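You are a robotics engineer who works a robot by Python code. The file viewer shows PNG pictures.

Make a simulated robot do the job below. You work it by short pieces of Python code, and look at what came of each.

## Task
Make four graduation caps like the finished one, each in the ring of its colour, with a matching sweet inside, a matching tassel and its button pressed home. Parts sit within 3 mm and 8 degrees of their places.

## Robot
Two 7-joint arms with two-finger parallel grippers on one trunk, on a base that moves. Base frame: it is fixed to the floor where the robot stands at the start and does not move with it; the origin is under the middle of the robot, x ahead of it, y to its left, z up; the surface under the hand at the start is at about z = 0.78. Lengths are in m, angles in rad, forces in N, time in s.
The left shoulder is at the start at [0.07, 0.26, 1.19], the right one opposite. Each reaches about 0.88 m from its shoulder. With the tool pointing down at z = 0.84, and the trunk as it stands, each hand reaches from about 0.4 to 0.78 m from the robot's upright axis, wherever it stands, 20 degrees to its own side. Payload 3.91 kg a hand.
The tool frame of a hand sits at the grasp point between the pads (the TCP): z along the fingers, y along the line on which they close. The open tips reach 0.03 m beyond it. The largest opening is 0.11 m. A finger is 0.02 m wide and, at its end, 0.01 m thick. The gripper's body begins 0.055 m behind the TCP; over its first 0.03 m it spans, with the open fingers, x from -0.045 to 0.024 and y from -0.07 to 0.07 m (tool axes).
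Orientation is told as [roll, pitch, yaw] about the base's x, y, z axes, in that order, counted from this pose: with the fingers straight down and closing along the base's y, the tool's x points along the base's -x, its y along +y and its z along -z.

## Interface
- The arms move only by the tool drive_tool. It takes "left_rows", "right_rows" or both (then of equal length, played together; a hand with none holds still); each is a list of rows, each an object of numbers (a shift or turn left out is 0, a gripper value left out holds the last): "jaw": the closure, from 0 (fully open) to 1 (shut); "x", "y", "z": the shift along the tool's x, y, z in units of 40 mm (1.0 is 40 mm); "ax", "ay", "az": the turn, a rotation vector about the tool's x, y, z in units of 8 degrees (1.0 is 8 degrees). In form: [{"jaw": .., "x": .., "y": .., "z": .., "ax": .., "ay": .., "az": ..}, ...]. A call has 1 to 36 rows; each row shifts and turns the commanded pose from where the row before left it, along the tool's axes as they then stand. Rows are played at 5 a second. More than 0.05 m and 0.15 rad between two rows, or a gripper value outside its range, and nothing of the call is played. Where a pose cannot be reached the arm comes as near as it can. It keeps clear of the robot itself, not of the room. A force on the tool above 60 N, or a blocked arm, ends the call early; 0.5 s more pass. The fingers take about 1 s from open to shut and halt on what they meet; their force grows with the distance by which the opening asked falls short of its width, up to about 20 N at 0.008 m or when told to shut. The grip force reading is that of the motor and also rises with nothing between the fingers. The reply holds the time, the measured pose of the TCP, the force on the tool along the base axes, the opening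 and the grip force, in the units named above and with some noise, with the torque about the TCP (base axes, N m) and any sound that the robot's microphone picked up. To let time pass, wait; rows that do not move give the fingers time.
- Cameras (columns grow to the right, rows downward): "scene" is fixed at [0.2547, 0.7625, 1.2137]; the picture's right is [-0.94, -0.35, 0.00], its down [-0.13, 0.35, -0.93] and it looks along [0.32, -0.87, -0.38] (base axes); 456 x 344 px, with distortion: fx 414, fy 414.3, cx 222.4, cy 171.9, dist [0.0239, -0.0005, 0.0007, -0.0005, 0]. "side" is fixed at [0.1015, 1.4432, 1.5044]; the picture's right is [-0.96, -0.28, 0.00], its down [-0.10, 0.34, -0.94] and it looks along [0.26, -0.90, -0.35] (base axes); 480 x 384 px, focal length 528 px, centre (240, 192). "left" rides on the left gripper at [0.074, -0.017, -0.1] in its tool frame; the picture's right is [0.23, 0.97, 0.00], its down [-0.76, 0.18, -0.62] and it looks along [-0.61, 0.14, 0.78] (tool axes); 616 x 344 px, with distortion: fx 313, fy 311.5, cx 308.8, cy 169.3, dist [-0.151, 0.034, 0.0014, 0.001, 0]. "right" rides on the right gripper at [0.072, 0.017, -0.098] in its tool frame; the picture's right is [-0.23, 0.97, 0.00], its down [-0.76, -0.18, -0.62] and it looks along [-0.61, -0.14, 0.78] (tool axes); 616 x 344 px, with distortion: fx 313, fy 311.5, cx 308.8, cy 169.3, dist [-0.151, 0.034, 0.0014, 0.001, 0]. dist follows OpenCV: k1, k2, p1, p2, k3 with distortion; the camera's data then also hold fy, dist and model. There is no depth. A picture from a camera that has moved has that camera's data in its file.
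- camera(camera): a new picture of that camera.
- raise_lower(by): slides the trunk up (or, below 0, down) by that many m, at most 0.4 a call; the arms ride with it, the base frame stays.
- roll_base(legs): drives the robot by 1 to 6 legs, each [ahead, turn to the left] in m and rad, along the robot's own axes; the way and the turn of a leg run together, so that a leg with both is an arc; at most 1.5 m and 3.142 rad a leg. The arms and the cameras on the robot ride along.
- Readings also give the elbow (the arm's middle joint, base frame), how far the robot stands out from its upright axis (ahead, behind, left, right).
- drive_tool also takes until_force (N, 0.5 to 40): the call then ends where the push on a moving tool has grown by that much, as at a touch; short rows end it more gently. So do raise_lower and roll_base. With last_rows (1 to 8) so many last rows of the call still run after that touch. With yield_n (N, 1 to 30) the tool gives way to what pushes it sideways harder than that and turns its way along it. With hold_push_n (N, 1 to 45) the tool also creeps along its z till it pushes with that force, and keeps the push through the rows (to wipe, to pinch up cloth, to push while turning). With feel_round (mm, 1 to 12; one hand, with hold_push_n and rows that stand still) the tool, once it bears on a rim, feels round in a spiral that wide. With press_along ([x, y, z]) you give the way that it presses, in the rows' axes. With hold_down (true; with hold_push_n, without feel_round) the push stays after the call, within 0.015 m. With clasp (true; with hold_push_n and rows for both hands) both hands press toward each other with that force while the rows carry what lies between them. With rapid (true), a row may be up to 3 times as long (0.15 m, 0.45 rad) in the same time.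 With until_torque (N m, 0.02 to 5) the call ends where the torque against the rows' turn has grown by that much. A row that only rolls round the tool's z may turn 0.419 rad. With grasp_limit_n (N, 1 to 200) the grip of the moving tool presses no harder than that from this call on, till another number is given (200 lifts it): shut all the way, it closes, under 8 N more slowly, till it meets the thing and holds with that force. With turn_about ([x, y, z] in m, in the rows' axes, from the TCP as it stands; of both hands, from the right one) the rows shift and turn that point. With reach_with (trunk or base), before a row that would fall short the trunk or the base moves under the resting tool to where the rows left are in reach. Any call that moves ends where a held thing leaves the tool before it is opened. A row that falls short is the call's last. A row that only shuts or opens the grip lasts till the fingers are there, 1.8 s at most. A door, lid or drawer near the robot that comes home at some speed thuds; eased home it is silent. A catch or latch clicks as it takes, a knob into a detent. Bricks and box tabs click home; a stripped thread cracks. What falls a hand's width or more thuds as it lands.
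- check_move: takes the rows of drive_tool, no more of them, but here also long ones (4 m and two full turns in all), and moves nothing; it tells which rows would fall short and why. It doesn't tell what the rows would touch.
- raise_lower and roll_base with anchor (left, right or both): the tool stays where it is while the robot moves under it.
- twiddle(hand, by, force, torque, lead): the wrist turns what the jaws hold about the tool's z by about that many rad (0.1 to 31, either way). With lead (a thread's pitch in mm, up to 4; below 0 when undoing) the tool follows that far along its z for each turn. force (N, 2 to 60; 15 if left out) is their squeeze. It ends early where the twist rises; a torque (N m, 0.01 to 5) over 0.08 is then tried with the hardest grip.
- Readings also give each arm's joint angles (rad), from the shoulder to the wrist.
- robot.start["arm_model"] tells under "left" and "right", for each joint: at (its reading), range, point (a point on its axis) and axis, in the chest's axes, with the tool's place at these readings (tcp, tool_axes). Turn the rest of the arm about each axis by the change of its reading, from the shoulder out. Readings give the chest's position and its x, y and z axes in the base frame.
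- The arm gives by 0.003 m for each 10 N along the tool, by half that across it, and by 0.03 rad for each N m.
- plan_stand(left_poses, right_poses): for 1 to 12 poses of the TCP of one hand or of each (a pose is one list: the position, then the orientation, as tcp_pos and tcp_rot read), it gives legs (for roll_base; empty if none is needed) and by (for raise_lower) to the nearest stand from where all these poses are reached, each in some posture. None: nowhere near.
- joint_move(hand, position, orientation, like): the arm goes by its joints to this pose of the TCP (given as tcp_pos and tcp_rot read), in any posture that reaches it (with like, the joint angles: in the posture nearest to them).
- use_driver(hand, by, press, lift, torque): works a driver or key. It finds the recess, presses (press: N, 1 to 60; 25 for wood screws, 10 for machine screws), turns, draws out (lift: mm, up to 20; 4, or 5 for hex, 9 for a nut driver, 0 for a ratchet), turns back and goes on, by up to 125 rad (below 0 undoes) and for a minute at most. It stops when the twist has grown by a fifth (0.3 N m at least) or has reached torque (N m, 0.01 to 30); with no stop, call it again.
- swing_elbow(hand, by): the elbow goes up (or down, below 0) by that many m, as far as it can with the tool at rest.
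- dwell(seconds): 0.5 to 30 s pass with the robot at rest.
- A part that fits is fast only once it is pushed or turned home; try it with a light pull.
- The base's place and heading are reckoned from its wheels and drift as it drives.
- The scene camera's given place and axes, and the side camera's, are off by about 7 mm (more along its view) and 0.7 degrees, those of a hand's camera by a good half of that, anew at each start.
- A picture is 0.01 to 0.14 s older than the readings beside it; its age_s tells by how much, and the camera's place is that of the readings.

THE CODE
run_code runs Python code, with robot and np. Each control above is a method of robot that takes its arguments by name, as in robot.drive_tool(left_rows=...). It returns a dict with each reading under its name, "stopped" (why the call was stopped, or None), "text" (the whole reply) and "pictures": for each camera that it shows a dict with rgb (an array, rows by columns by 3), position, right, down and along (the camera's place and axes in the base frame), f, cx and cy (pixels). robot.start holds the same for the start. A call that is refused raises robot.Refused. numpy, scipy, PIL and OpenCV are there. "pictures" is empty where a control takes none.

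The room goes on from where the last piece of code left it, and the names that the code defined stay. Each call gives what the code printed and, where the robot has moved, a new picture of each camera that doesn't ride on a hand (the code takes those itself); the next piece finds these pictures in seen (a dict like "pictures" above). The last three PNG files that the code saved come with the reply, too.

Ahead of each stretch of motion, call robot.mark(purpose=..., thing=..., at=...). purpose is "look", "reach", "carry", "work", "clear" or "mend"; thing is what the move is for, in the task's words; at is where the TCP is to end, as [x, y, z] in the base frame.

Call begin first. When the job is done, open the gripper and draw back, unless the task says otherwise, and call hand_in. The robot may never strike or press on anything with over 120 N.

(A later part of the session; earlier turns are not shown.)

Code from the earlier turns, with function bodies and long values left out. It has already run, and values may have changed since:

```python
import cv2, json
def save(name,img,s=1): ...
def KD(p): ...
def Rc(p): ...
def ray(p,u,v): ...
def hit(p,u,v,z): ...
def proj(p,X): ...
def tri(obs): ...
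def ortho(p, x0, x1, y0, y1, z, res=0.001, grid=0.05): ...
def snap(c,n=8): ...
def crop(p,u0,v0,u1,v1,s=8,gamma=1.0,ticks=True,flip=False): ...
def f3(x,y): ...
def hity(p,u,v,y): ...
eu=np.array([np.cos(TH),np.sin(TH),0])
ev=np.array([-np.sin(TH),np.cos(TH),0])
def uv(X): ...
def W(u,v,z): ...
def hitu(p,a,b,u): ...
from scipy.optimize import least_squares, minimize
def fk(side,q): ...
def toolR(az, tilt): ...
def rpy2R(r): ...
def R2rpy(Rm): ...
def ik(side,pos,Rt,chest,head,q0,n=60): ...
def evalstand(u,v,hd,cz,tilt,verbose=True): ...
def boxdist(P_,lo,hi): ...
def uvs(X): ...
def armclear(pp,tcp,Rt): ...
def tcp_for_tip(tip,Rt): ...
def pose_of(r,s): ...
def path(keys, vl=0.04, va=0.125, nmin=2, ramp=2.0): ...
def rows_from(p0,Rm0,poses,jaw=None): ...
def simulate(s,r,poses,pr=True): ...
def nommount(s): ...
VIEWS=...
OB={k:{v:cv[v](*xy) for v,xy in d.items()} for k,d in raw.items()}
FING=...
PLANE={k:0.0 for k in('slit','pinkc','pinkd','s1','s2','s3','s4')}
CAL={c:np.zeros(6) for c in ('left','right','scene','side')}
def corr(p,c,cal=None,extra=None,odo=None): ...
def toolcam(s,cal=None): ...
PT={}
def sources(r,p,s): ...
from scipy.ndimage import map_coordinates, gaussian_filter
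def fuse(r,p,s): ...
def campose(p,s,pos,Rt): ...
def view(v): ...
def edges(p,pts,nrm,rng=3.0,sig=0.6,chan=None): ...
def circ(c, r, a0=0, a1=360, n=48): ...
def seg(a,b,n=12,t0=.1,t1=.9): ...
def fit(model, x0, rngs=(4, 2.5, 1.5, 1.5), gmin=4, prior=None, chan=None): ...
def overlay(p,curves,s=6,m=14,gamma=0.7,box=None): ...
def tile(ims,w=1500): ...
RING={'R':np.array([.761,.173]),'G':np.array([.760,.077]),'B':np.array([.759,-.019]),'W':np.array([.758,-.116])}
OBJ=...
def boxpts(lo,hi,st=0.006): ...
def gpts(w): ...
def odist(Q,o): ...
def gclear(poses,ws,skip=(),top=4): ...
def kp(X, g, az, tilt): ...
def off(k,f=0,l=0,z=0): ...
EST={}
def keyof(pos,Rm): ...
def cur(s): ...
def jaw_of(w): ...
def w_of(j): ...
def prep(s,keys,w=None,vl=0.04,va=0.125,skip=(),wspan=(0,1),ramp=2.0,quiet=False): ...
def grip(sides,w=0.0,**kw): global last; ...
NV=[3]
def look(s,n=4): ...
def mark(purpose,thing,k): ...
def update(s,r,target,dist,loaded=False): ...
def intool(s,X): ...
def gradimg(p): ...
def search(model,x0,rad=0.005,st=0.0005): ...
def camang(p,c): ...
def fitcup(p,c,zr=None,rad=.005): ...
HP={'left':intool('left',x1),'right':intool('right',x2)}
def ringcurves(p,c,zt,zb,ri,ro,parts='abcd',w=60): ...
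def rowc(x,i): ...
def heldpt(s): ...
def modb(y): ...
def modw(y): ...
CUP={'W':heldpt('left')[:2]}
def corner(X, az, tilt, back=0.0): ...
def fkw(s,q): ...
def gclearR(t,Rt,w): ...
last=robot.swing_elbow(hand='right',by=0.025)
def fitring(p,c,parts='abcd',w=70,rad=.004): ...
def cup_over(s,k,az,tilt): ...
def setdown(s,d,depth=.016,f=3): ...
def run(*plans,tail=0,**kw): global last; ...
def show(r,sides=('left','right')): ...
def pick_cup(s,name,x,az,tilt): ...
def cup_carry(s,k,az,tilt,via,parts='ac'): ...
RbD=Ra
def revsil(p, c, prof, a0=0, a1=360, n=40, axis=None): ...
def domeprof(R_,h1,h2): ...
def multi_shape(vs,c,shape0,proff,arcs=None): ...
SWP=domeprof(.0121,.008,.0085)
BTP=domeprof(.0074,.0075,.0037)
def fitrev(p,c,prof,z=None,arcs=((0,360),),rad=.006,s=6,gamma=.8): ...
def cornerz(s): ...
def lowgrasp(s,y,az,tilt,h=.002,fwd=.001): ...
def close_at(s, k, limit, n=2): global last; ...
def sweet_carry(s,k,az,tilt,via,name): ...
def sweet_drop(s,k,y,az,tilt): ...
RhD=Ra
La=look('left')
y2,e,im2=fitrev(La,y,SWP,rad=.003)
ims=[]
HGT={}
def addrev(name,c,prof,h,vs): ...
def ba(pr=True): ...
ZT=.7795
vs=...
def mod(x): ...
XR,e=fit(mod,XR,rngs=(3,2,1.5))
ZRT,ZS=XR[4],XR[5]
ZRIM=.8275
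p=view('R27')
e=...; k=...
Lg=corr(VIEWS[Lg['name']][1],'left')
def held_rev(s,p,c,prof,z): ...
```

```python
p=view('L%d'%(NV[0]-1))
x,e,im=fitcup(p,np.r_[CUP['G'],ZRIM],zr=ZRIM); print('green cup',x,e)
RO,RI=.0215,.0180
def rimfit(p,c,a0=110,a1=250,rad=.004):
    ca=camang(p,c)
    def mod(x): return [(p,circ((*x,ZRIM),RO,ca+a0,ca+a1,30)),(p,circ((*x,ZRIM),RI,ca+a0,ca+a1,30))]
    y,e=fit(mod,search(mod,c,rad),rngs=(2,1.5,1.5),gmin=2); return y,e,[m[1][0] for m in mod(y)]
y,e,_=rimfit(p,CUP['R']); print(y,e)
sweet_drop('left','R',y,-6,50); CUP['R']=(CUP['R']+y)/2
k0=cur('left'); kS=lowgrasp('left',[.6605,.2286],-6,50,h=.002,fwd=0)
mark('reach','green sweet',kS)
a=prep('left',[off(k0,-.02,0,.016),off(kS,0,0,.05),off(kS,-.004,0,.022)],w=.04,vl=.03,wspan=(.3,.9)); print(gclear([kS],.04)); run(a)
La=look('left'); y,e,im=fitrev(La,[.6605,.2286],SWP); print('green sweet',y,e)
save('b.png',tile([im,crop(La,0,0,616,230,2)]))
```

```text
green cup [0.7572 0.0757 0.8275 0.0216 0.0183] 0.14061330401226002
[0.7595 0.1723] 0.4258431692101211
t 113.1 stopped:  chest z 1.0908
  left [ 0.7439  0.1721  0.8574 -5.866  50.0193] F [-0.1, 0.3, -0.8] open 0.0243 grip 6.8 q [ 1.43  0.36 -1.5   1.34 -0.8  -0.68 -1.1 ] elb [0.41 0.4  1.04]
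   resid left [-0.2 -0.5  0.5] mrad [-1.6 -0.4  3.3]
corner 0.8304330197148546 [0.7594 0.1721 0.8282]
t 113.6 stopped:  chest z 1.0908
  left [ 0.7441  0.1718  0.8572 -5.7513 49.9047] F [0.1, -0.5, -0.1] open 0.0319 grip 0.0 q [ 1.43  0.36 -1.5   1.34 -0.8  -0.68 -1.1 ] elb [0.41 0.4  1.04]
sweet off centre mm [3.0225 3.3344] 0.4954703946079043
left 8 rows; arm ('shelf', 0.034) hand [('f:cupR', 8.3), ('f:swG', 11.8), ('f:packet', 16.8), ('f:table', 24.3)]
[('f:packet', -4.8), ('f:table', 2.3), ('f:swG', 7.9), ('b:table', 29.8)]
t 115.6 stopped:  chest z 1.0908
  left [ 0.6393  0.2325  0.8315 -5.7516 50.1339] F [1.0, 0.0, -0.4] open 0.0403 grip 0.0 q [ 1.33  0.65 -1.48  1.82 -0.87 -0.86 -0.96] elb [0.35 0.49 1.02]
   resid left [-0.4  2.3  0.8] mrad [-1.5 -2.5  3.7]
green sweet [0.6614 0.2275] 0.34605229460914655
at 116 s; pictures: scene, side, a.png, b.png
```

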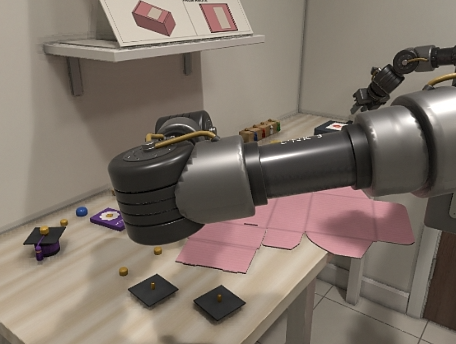

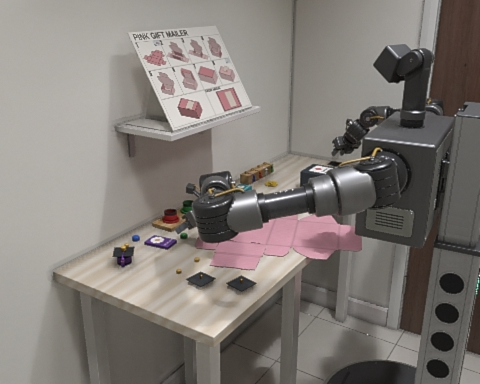

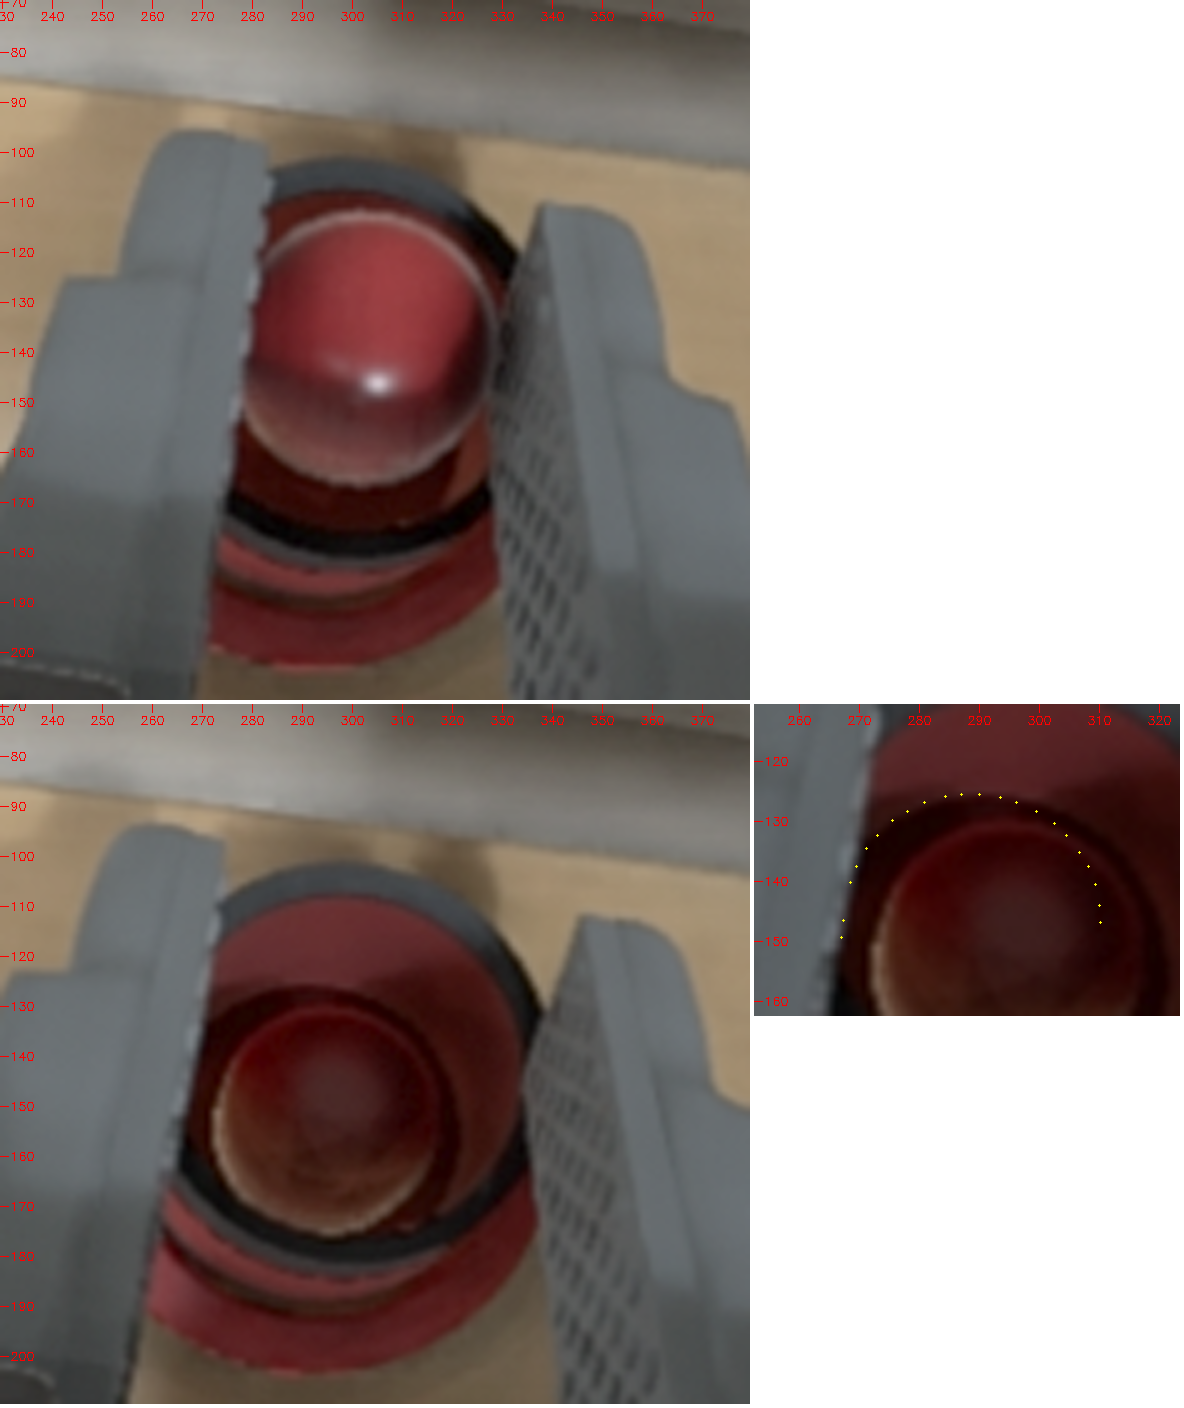

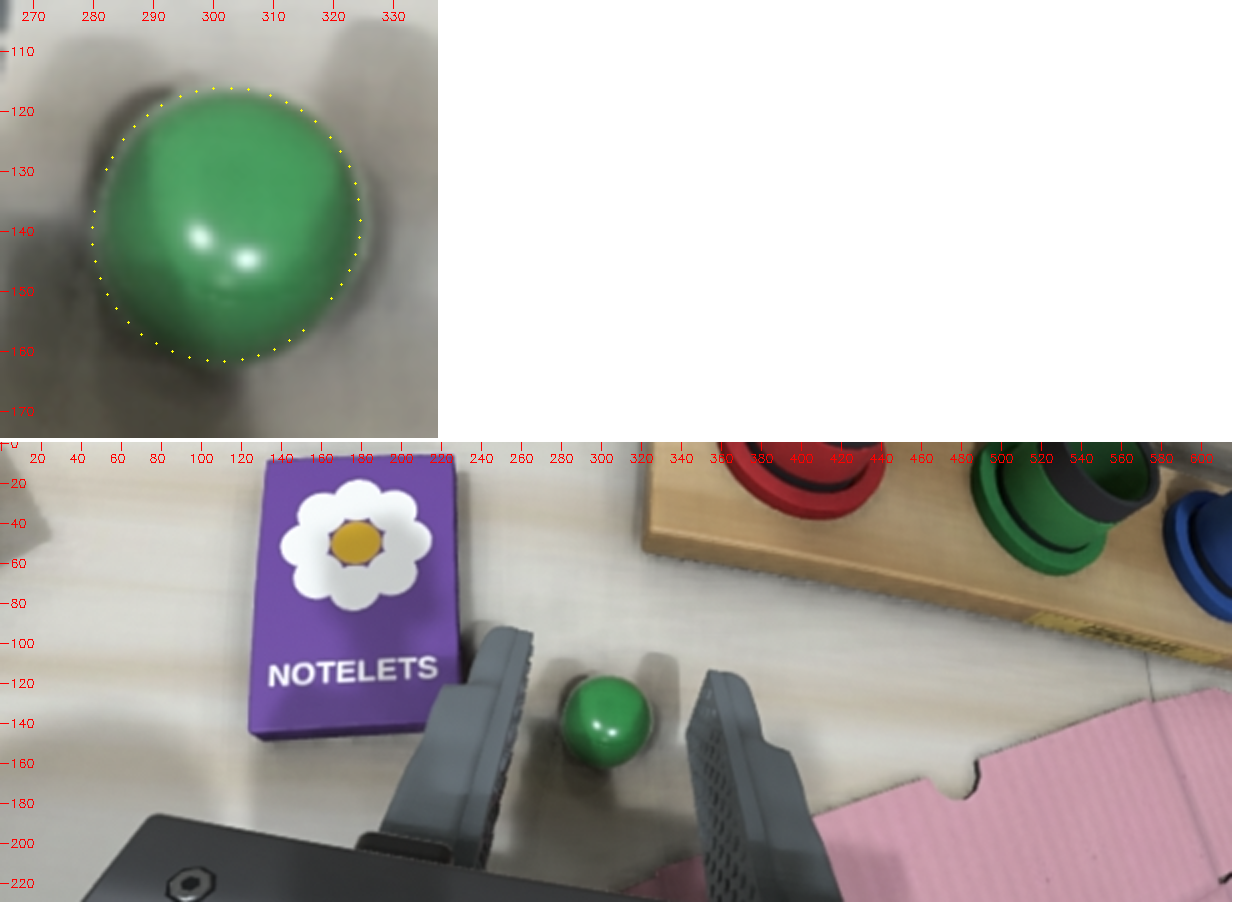

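```python
pk=[uv(hit(La,a_,b_,.787)) for a_,b_ in ((226.5,6.5),(230,100),(123.5,144),(133,9))]; print(pk)
OBJ['packet']=('b',(.648,min(pk[0][1],pk[1][1]),.7),(.745,.33,.788))
def pick_low(s,y,az,tilt,prof,w,limit,h=.002,fwd=0):
    kS=lowgrasp(s,y,az,tilt,h=h,fwd=fwd)
    a=prep(s,[off(kS,0,0,.009),kS],w=w,vl=.008,wspan=(0,.5)); r=run(a,until_force=2.5); print('corner z',cornerz(s))
    p=look(s); y2,e,im2=fitrev(p,y,prof,rad=.003); k=lowgrasp(s,y2,az,tilt,h=h,fwd=fwd); d=k-cur(s); print(y2,e,d)
    if e>.6 or np.abs(d[:3]).max()>.004: save('a.png',im2); raise RuntimeError('look')
    if np.abs(d[:3]).max()<.0008 and not r['stopped']: grip([s],grasp_limit_n=limit)
    else: close_at(s,k,limit,1)
    p=look(s); im=held_rev(s,p,y2,prof,ZT); return tile([im2,im])
LAT={'left':0.0,'right':0.0}
print(gclear([lowgrasp('left',y,-6,50)],.034))
im=pick_low('left',y,-6,50,SWP,.034,8); save('b.png',im)
y=sweet_carry('left','G',-14,50,[off(cur('left'),0,0,.05)],'swG')
```

```text
[array([0.7413, 0.2787, 0.787 ]), array([0.6796, 0.2692, 0.787 ]), array([0.6499, 0.3229, 0.787 ]), array([0.7338, 0.3344, 0.787 ])]
[('f:table', 2.3), ('f:swG', 3.5), ('f:packet', 11.2), ('b:table', 29.8)]
left 5 rows; arm ('table', 0.048) hand [('f:table', 2.3), ('f:swG', 3.7), ('f:packet', 11.5), ('b:table', 29.8)]
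t 117.1 stopped:  chest z 1.0908
  left [ 0.6435  0.2309  0.8088 -6.1087 50.1911] F [0.4, -0.6, -0.5] open 0.0348 grip 0.0 q [ 1.29  0.64 -1.5   1.78 -0.76 -0.86 -1.05] elb [0.35 0.49 1.  ]
   resid left [-0.4  2.1  0.1] mrad [-1.4 -2.9 -2.6]
corner z 0.7820459350544896
[0.661  0.2275] 0.3823449256687429 [-0.0003 -0.0006 -0.      0.0392 -0.0496]
t 118.3 stopped:  chest z 1.0908
  left [ 0.644   0.2298  0.808  -6.166  50.1911] F [-0.4, -0.7, 1.1] open 0.0242 grip 7.1 q [ 1.29  0.64 -1.5   1.78 -0.76 -0.86 -1.05] elb [0.35 0.49 1.  ]
[0.6616 0.2276] 0.33164452769919156 [-0.0111  0.0004  0.0319] ahead of corner mm 0.3
left 8 rows; arm ('shelf', 0.04) hand [('f:table', 11.1), ('f:packet', 18.4), ('f:cupG', 20.2), ('f:cupR', 35.4)]
('shelf', 0.039) [('f:cupG', 2.9), ('f:ringG', 28.9), ('f:stand', 34.4), ('f:cupR', 40.5)]
t 120.4 stopped:  chest z 1.0876
  left [  0.7109   0.0866   0.8699 -13.9753  50.0195] F [0.3, -0.3, 0.0] open 0.0242 grip 7.7 q [ 1.44  0.27 -1.47  1.43 -0.88 -0.71 -1.05] elb [0.41 0.36 1.04]
   resid left [-1.6 -0.1 -0.8] mrad [-2.   1.3  0. ]
cup [0.7585 0.0748] 0.3678034247429859 [ 0.0003 -0.0008]
sweet [0.0008 0.0002] 0.21279604577161854
at 120 s; pictures: scene, side, b.png, a.png
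```

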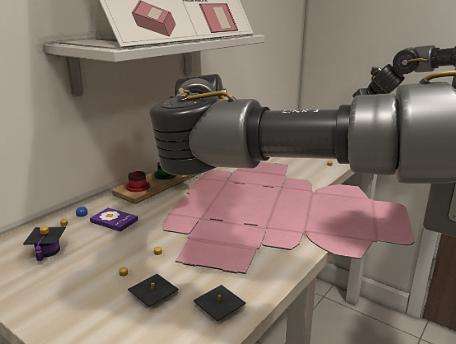

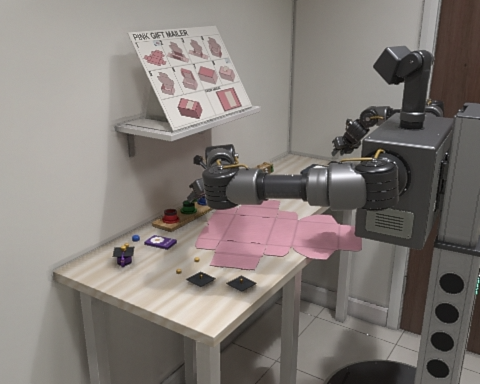

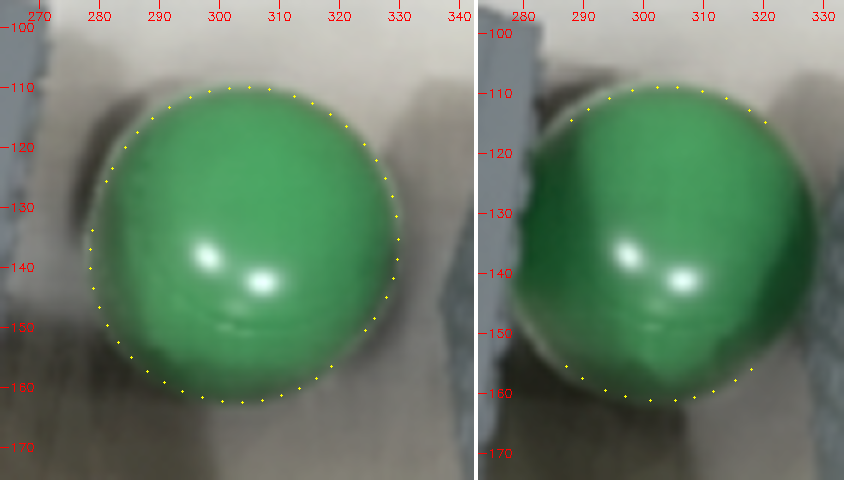

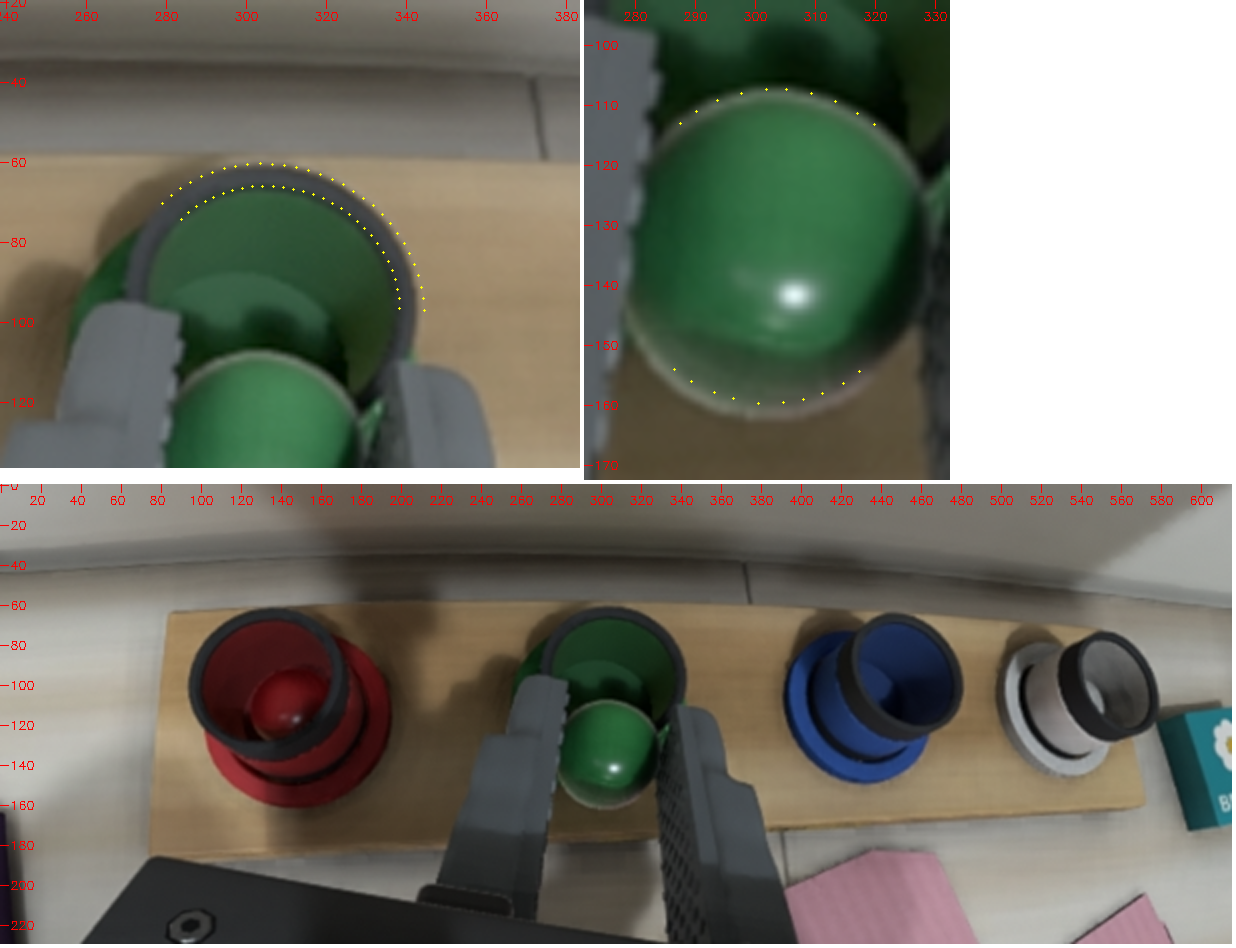

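```python
def gmask(s,w,dil=2):
    tc=toolcam(s); M=np.zeros((344,616),np.uint8)
    def box(lo,hi):
        Q=proj(tc,boxpts(lo,hi,.01)); Q=Q[(np.abs(Q)<2000).all(1)]; cv2.fillConvexPoly(M,cv2.convexHull(np.round(Q).astype(np.int32)),1)
    for sg in (1,-1):
        a=sorted([sg*w/2,sg*(w/2+.0115)]); box((-.0097,a[0],0),(.0097,a[1],.0298))
        a=sorted([sg*w/2,sg*(w/2+.0165)]); box((-.0105,a[0],-.05),(.0115,a[1],.008))
    pts={'left':[(0,260),(75,184),(616,262),(616,344),(0,344)],'right':[(0,268),(500,192),(616,330),(616,344),(0,344)]}[s]
    cv2.fillConvexPoly(M,np.array(pts,np.int32),1)
    return cv2.dilate(M,np.ones((2*dil+1,2*dil+1),np.uint8))
def addmask(p,X,dil=2):
    q=dict(p); M=np.zeros_like(p['mask']); cv2.fillConvexPoly(M,cv2.convexHull(np.round(proj(p,X)).astype(np.int32)),1)
    q['mask']=p['mask']|cv2.dilate(M,np.ones((2*dil+1,2*dil+1),np.uint8)); return q
def free(p,A):
    if 'mask' not in p: return np.ones(A.shape[:-1],bool)
    H,Wd=p['mask'].shape; return p['mask'][np.clip(np.round(A[...,1]).astype(int),0,H-1),np.clip(np.round(A[...,0]).astype(int),0,Wd-1)]==0
_edges=edges
def edges(p,pts,nrm,rng=3.0,sig=0.6,chan=None):
    d,g=_edges(p,pts,nrm,rng,sig,chan); return d,g*free(p,pts)*free(p,pts+d[:,None]*nrm)
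def search(model,x0,rad=0.005,st=0.0005):
    x0=np.array(x0,float); g=np.arange(-rad,rad+1e-9,st); DU,DV=np.meshgrid(g,g,indexing='ij'); Dl=DU.ravel()[:,None]*eu+DV.ravel()[:,None]*ev
    sc=np.zeros(len(Dl)); cache={}
    for p,(X,Tn) in model(x0):
        if id(p) not in cache: cache[id(p)]=gradimg(p)
        gx,gy=cache[id(p)]; a=proj(p,X); t=proj(p,X+1e-4*Tn)-a; t/=np.linalg.norm(t,axis=1)[:,None]+1e-12
        A=proj(p,(X[None]+Dl[:,None]).reshape(-1,3)).reshape(len(Dl),len(X),2)
        v=sum((map_coordinates(gx[...,c],[A[...,1],A[...,0]],order=1)*-t[:,1]+map_coordinates(gy[...,c],[A[...,1],A[...,0]],order=1)*t[:,0])**2 for c in range(3))
        sc+=np.where(free(p,A),np.minimum(v,30**2)**0.25,1.5).sum(1)
    i=sc.argmax(); x0[0]+=DU.ravel()[i]; x0[1]+=DV.ravel()[i]; return x0
def look(s,n=4):
    p=campose(snap(s,n),s,*EST[s]); name=s[0].upper()+str(NV[0]); NV[0]+=1; p['mask']=gmask(s,last[s+'_opening']); p['name']=name; VIEWS[name]=(s,p,False); return corr(p,s)
def vis(p,X): return X[free(p,proj(p,X))]
def rimfit(p,c,rad=.004):
    ca=camang(p,c)
    def mod(x): return [(p,circ((*x[:2],ZRIM),x[2],ca+75,ca+285,50)),(p,circ((*x[:2],ZRIM),x[3],0,360,70))]
    y,e=fit(mod,search(mod,[*c,.0214,.018],rad),rngs=(2,1.5,1.5),gmin=2,prior=lambda x:[(x[2]-.0214)*3e3,(x[3]-.018)*3e3]); print('   rim',y,round(e,2)); return y[:2],e,[vis(p,m[1][0]) for m in mod(y)]
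p=look('left'); pm=addmask(p,revsil(p,heldpt('left'),SWP)[0])
cs=[]
for k in 'RBG': y,e,c=rimfit(pm,CUP[k]); cs+=c
im=overlay(p,cs,3,10); 
pp_=dict(pm); pp_['rgb']=np.where(pm['mask'][...,None]>0,pm['rgb']//2+np.array([60,0,60],np.uint8),pm['rgb']); save('b.png',tile([im,crop(pp_,0,0,616,280,2)]))
sweet_drop('left','G',y,-14,50); CUP['G']=(CUP['G']+y)/2
k0=cur('left'); kS=lowgrasp('left',[.7766,.3237],8,50,h=.002,fwd=0)
mark('reach','blue sweet',kS)
a=prep('left',[off(k0,-.018,0,.016),off(kS,-.025,-.05,.062),off(kS,-.004,0,.022)],w=.036,vl=.035,wspan=(.3,.9)); print(gclear([kS],.036)); run(a)
La=look('left'); y,e,im=fitrev(La,[.7766,.3237],SWP); print('blue sweet',y,e)
save('c.png',tile([im,crop(La,0,0,616,230,2)],1800))
```

```text
rim [0.7614 0.1721 0.0215 0.0182] 0.28
   rim [ 0.7589 -0.0223  0.0214  0.0182] 0.24
   rim [0.759  0.075  0.0213 0.0181] 0.18
t 122.4 stopped:  chest z 1.0876
  left [  0.7417   0.0784   0.8574 -13.9446  49.9047] F [-0.7, -0.1, -0.1] open 0.0242 grip 6.9 q [ 1.43  0.21 -1.5   1.26 -0.78 -0.64 -1.16] elb [0.42 0.34 1.04]
   resid left [-0.6 -0.4  0.3] mrad [-0.6  1.8  0.3]
corner 0.8306302895338358 [0.7589 0.0749 0.8281]
t 123.4 stopped:  chest z 1.0876
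  left [  0.7414   0.0788   0.8572 -13.9715  49.9046] F [-0.7, -0.5, 1.3] open 0.0342 grip 0.1 q [ 1.43  0.21 -1.5   1.26 -0.78 -0.64 -1.16] elb [0.42 0.34 1.04]
sweet off centre mm [1.5184 4.3458] 0.3338513177462849
left 11 rows; arm ('shelf', 0.026) hand [('f:cupG', 8.1), ('f:swB', 9.5), ('f:cupR', 17.7), ('f:btnC', 20.5)]
[('f:table', 2.3), ('f:swB', 4.3), ('f:packet', 15.6), ('f:btnC', 15.9)]
t 126.3 stopped:  chest z 1.0872
  left [ 0.7568  0.3216  0.8301  8.1619 50.0767] F [0.7, 0.0, 0.2] open 0.0364 grip 0.0 q [ 1.4   0.54 -1.52  1.28 -0.73 -0.68 -1.1 ] elb [0.38 0.46 1.03]
   resid left [ 0.9  1.4 -0.6] mrad [ 2.7 -3.   3.3]
blue sweet [0.776  0.3239] 0.3106360376527288
at 126 s; pictures: scene, side, b.png, a.png, c.png
```

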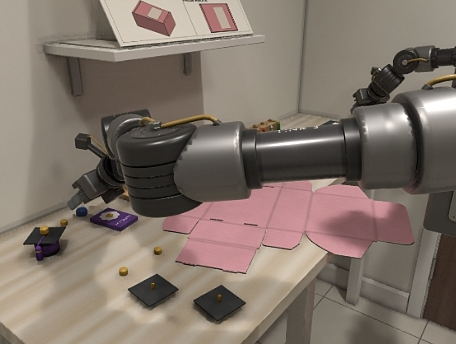

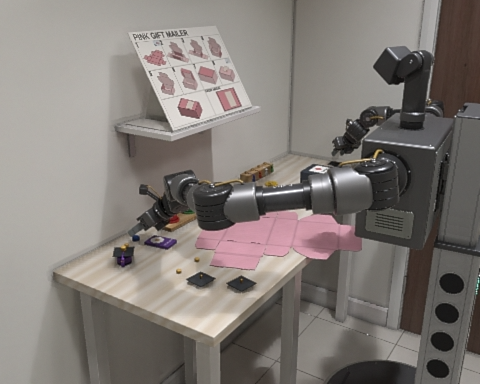

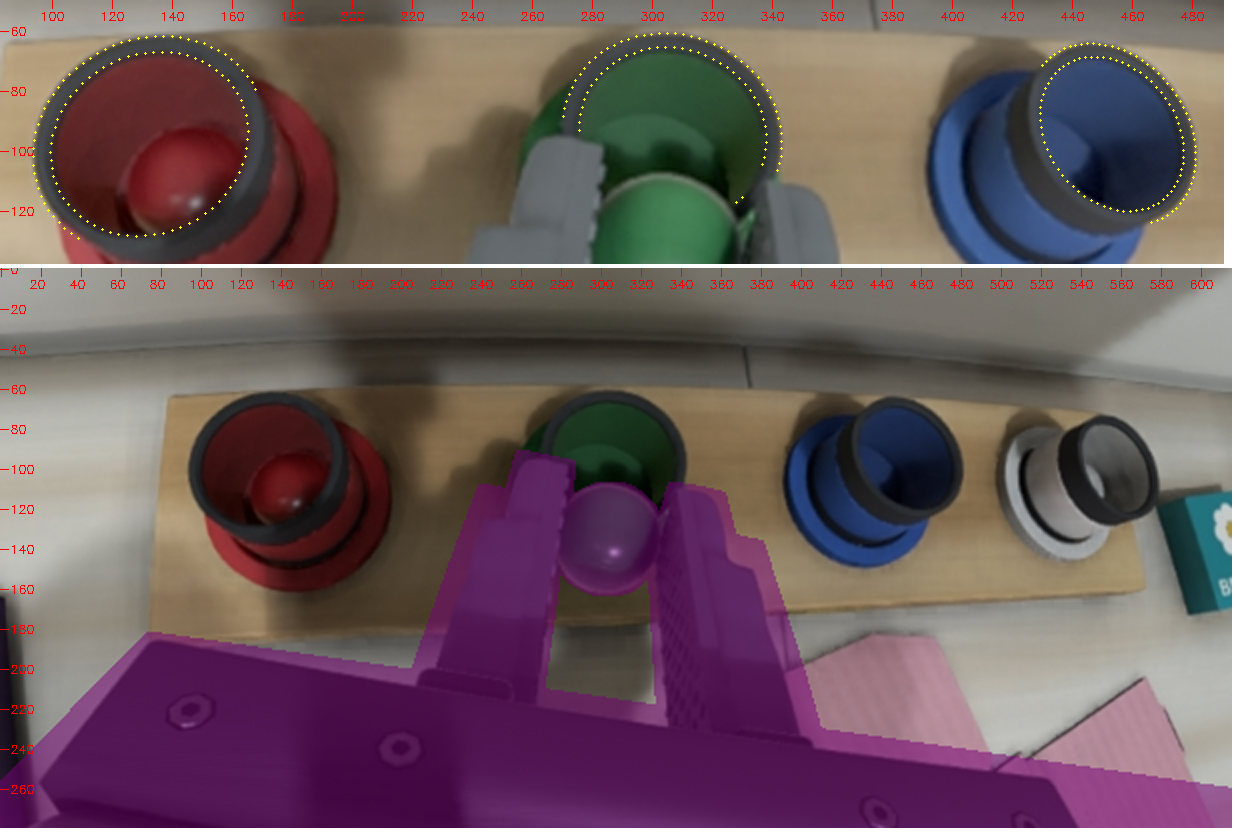

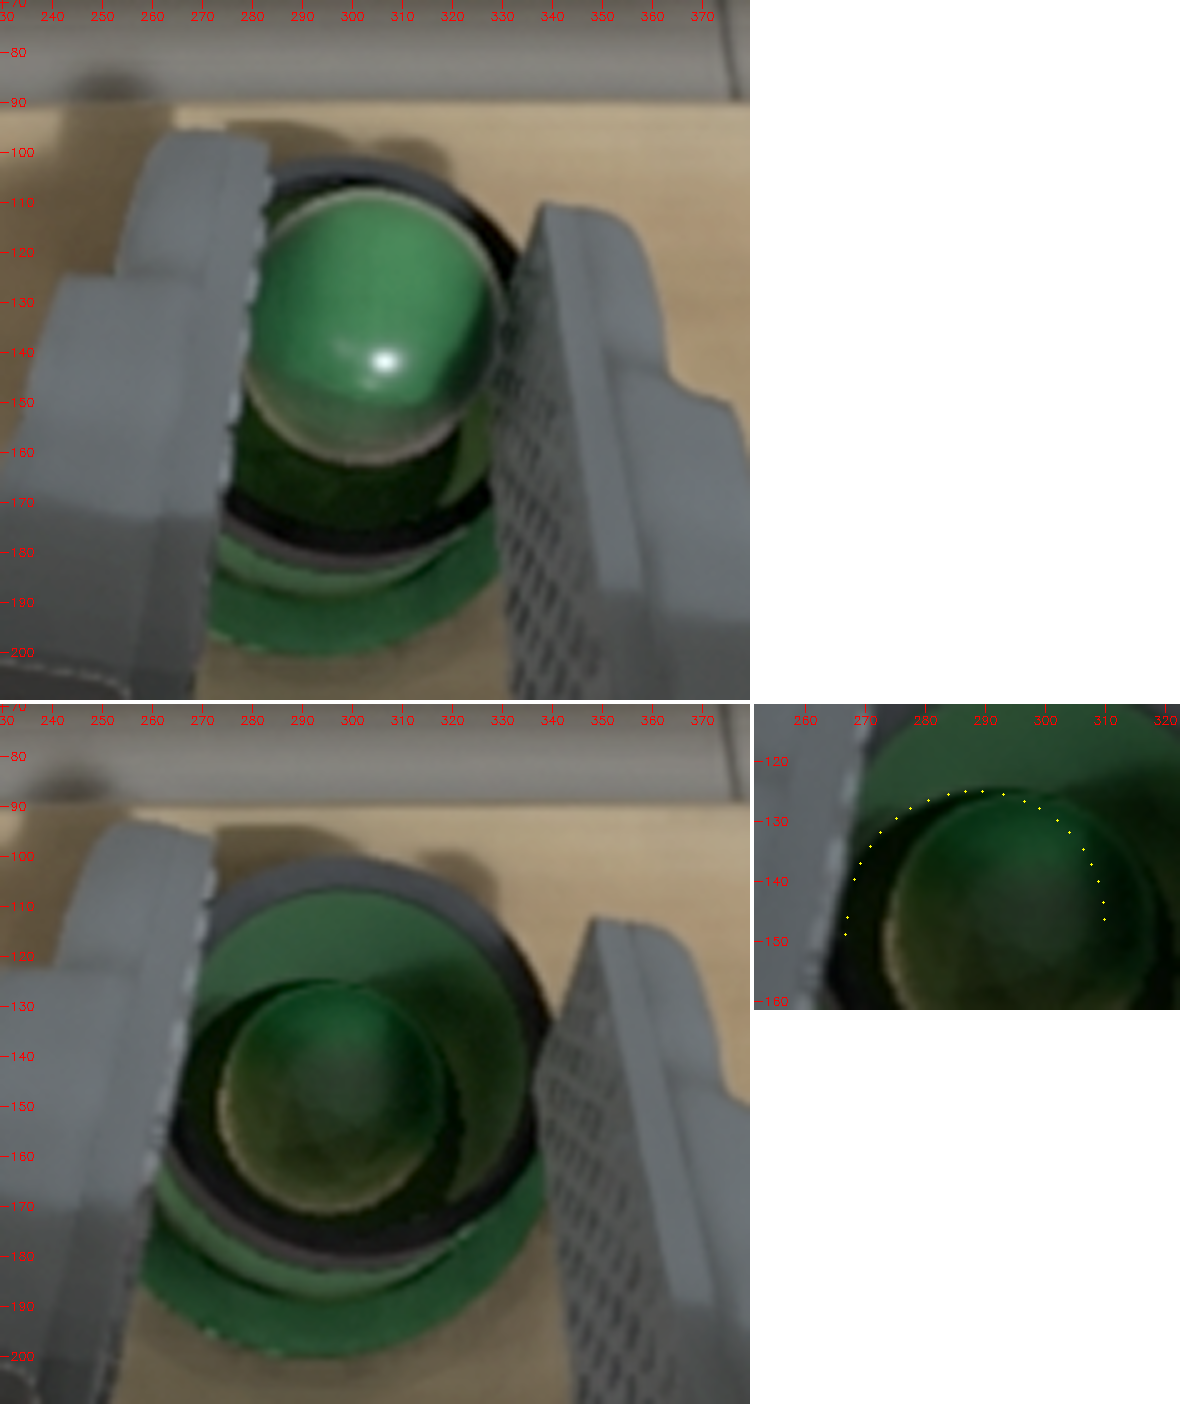

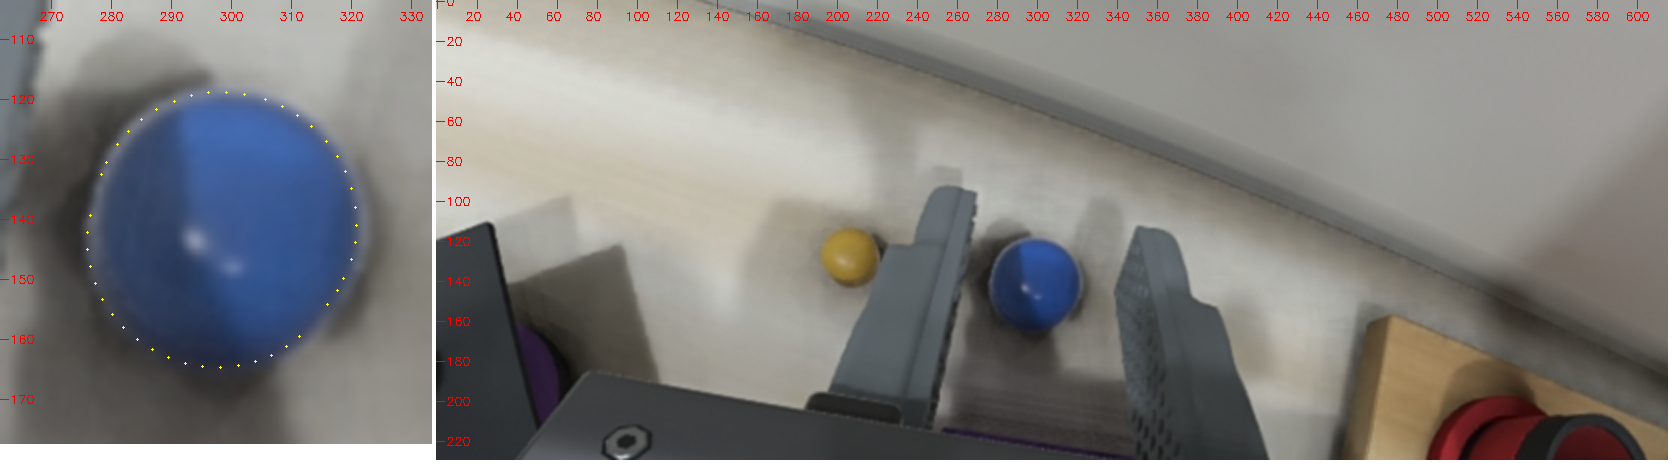

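```python
def sweet_check(p,k,guess=None):
    y,e,c=rimfit(p,CUP[k]); ca=camang(p,y)
    mf=lambda x:[(p,circ((*y,x[0]),RI,ca+130,ca+230,24))]
    zf,ef=fit(mf,[ZS+.003],rngs=(3,2,1.5),gmin=1)
    y2,e2,im=fitrev(p,y if guess is None else guess,SWP,z=ZS+.003,rad=.0025,arcs=((60,230),),gamma=.5); print(k,'floor z',zf,'sweet off centre mm',np.round(1000*(y2-y),1),round(e2,2)); return im
n=NV[0]; ims=[]
for v in VIEWS:
    if int(v[1:] or 0)>=33 and 'tool' in VIEWS[v][1]: print(v,np.round(keyof(*VIEWS[v][1]['tool']),3),end='; ')
print()
save('b.png',pick_low('left',y,8,50,SWP,.034,8))
def sweet_carry(s,k,az,tilt,via,name):
    del OBJ[name]
    kk=kp((*CUP[k],ZRIM+.0005),HP[s],az,tilt); kh=off(kk,-.008,0,.010)
    a=prep(s,via+[kh]); wc=simulate(s,last,np.vstack([a['ps'],path([kh,kk])]),False); print(wc,gclear([kk],.032))
    assert wc[1]>0.02
    mark('carry',{'W':'white','R':'red','G':'green','B':'blue'}[k]+' sweet',kk)
    run(a); p=look(s); h=heldpt(s); pm=addmask(p,revsil(p,h,SWP)[0]); y,e,c=rimfit(pm,CUP[k]); print('cup',y,e,y-CUP[k])
    save('a.png',tile([overlay(p,c,4,30),crop(p,0,0,616,230,2)],1800)); return y
k0=cur('left'); kk=kp((*CUP['B'],ZRIM),HP['left'],-21,50)
y=sweet_carry('left','B',-21,50,[off(k0,-.012,0,.05),(.70,.16,.878,-8,50),off(kk,-.03,.02,.018)],'swB')
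```

```text
R33 [ 0.718 -0.132  0.869 18.021 44.975]; R34 [ 0.743 -0.121  0.856 17.986 45.018]; R35 [ 0.743 -0.121  0.856 17.986 45.018]; L36 [ 0.498  0.489  0.859 -5.113 50.059]; R37 [  0.53   -0.722   0.857 -39.895  47.875]; L38 [ 0.516  0.487  0.828 -5.09  49.997]; L39 [ 0.52   0.487  0.806 -5.059 49.988]; L40 [ 0.519  0.488  0.808 -4.852 50.034]; L41 [ 0.715  0.175  0.87  -6.097 50.023]; L42 [ 0.745  0.173  0.857 -5.933 50.02 ]; L43 [ 0.745  0.173  0.857 -5.933 50.02 ]; L44 [ 0.64   0.232  0.831 -5.93  50.054]; L45 [ 0.644  0.23   0.808 -6.039 50.05 ]; L46 [ 0.644  0.23   0.808 -6.039 50.05 ]; L47 [  0.712   0.087   0.871 -14.     49.998]; L48 [  0.712   0.087   0.871 -14.     49.998]; L49 [  0.742   0.08    0.857 -13.996  49.98 ]; L50 [  0.742   0.08    0.857 -13.996  49.98 ]; L51 [ 0.756  0.321  0.83   8.076 50.058]; 
left 5 rows; arm ('table', 0.048) hand [('f:table', 2.3), ('f:swB', 3.7), ('f:packet', 15.0), ('f:btnC', 16.4)]
t 127.9 stopped:  chest z 1.0872
  left [ 0.7588  0.3217  0.8089  7.8717 49.7328] F [-0.1, -0.1, -0.6] open 0.0353 grip 0.0 q [ 1.37  0.53 -1.54  1.24 -0.67 -0.66 -1.14] elb [0.37 0.45 1.02]
   resid left [-0.1  0.1  0.2] mrad [-0.4  5.2 -4.5]
corner z 0.7820308512832894
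[0.7764 0.3243] 0.30983593325922393 [ 0.0004  0.0004 -0.0001  0.077   0.088 ]
t 129.1 stopped:  chest z 1.0872
  left [ 0.7595  0.3197  0.809   7.8717 49.7328] F [-0.1, 0.1, 1.0] open 0.0242 grip 7.3 q [ 1.37  0.53 -1.54  1.24 -0.67 -0.66 -1.14] elb [0.37 0.45 1.02]
[0.7758 0.3243] 0.3707892310480659 [-0.0113 -0.0004  0.0316] ahead of corner mm -0.1
left 13 rows; arm ('shelf', 0.032) hand [('f:table', 11.4), ('f:cupB', 12.9), ('f:packet', 20.8), ('f:btnC', 21.4)]
('shelf', 0.032) [('f:cupB', 2.9), ('f:ringB', 28.9), ('f:stand', 34.4), ('f:cupG', 39.4)]
t 132.2 stopped:  chest z 1.0884
  left [  0.7339  -0.0138   0.8669 -20.7158  49.7902] F [0.4, 0.2, -0.3] open 0.0241 grip 7.6 q [ 1.46  0.03 -1.51  1.13 -0.77 -0.58 -1.21] elb [0.43 0.27 1.05]
   resid left [ 0.4 -0.4 -0.1] mrad [4.1 1.7 4.2]
   rim [ 0.756  -0.02    0.0231  0.019 ] 0.17
cup [ 0.756 -0.02 ] 0.16968640590647652 [-0.0011  0.0004]
at 132 s; pictures: scene, side, b.png, a.png
```

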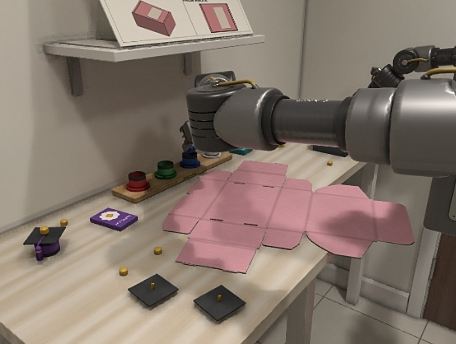

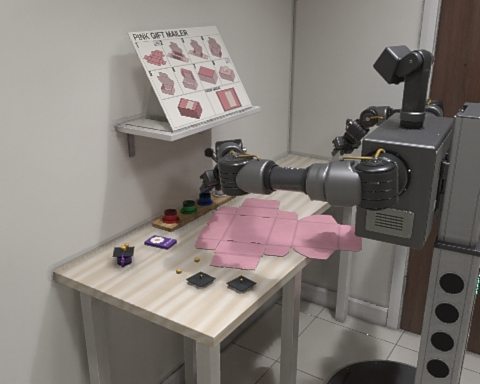

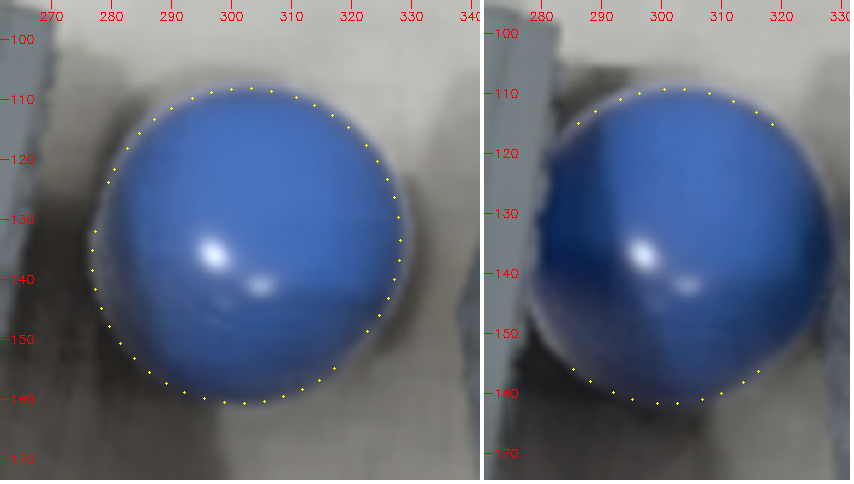

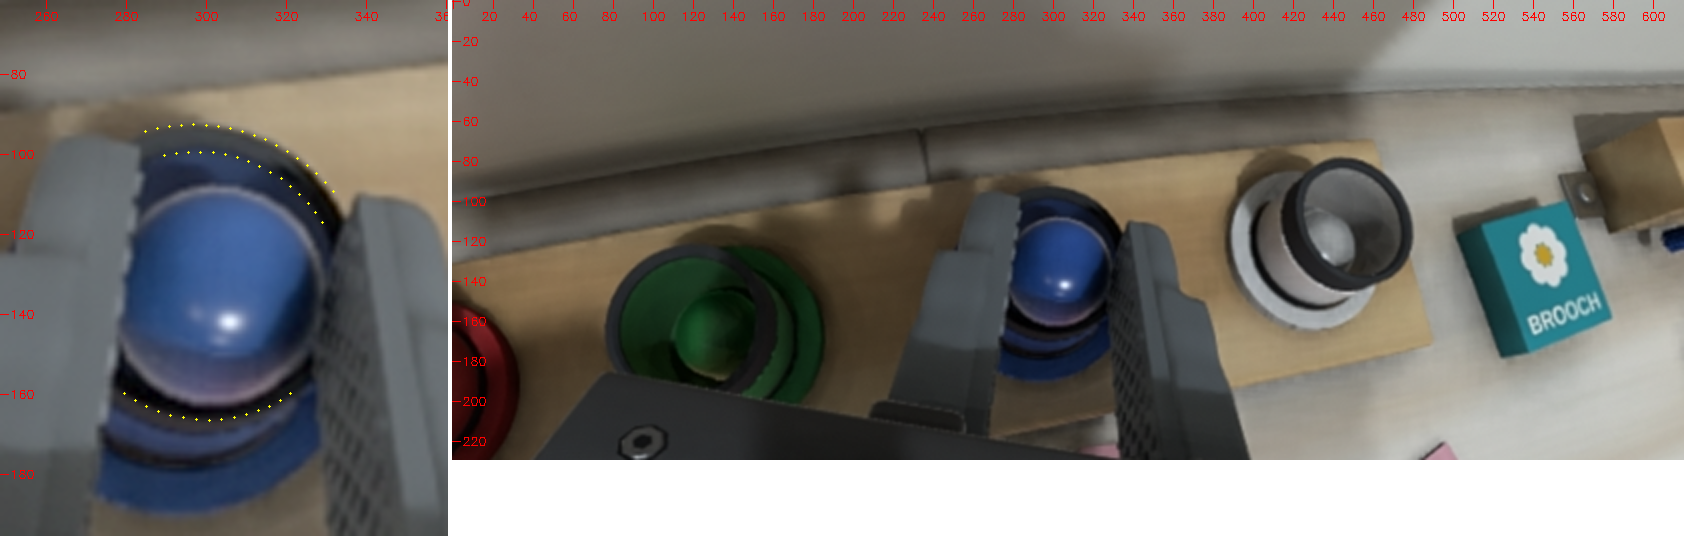

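```python
RO,RI=.0214,.0181
def rimfit(p,c,rad=.004):
    ca=camang(p,c)
    def mod(x): return [(p,circ((*x[:2],ZRIM),RO,ca+75,ca+285,60)),(p,circ((*x[:2],ZRIM),RI,0,360,70))]
    y,e=fit(mod,search(mod,c,rad),rngs=(2,1.5,1.5),gmin=2); print('   rim',y,round(e,2)); return y[:2],e,[vis(p,m[1][0]) for m in mod(y)]
p=view('L%d'%(NV[0]-1)); h=heldpt('left'); pm=addmask(p,revsil(p,h,SWP)[0]); y,e,c=rimfit(pm,CUP['B'])
ims=[overlay(p,c+[circ((*y,ZRIM),RO)[0]],5,30,.5)]
yw,e,_=rimfit(pm,CUP['W']); yg,e,_=rimfit(pm,CUP['G'])
for v,k,w in (('L43','R',.032),('L50','G',.034),('R35','W',.029)):
    q=view(v); q['mask']=gmask(VIEWS[v][0],w); ims.append(sweet_check(q,k,None if k!='G' else CUP['G']+[.001,0]))
save('a.png',tile(ims))
```

```text
rim [ 0.7548 -0.0207] 0.63
   rim [ 0.7559 -0.1175] 0.39
   rim [0.7574 0.0763] 0.15
   rim [0.7604 0.1724] 0.28
R floor z [0.7969] sweet off centre mm [-0.7  0.1] 0.15
   rim [0.7586 0.0756] 0.26
G floor z [0.7967] sweet off centre mm [0.7 0.2] 0.23
   rim [ 0.7557 -0.1171] 0.55
W floor z [0.7972] sweet off centre mm [-0.6  1. ] 0.15
at 132 s; pictures: a.png
```

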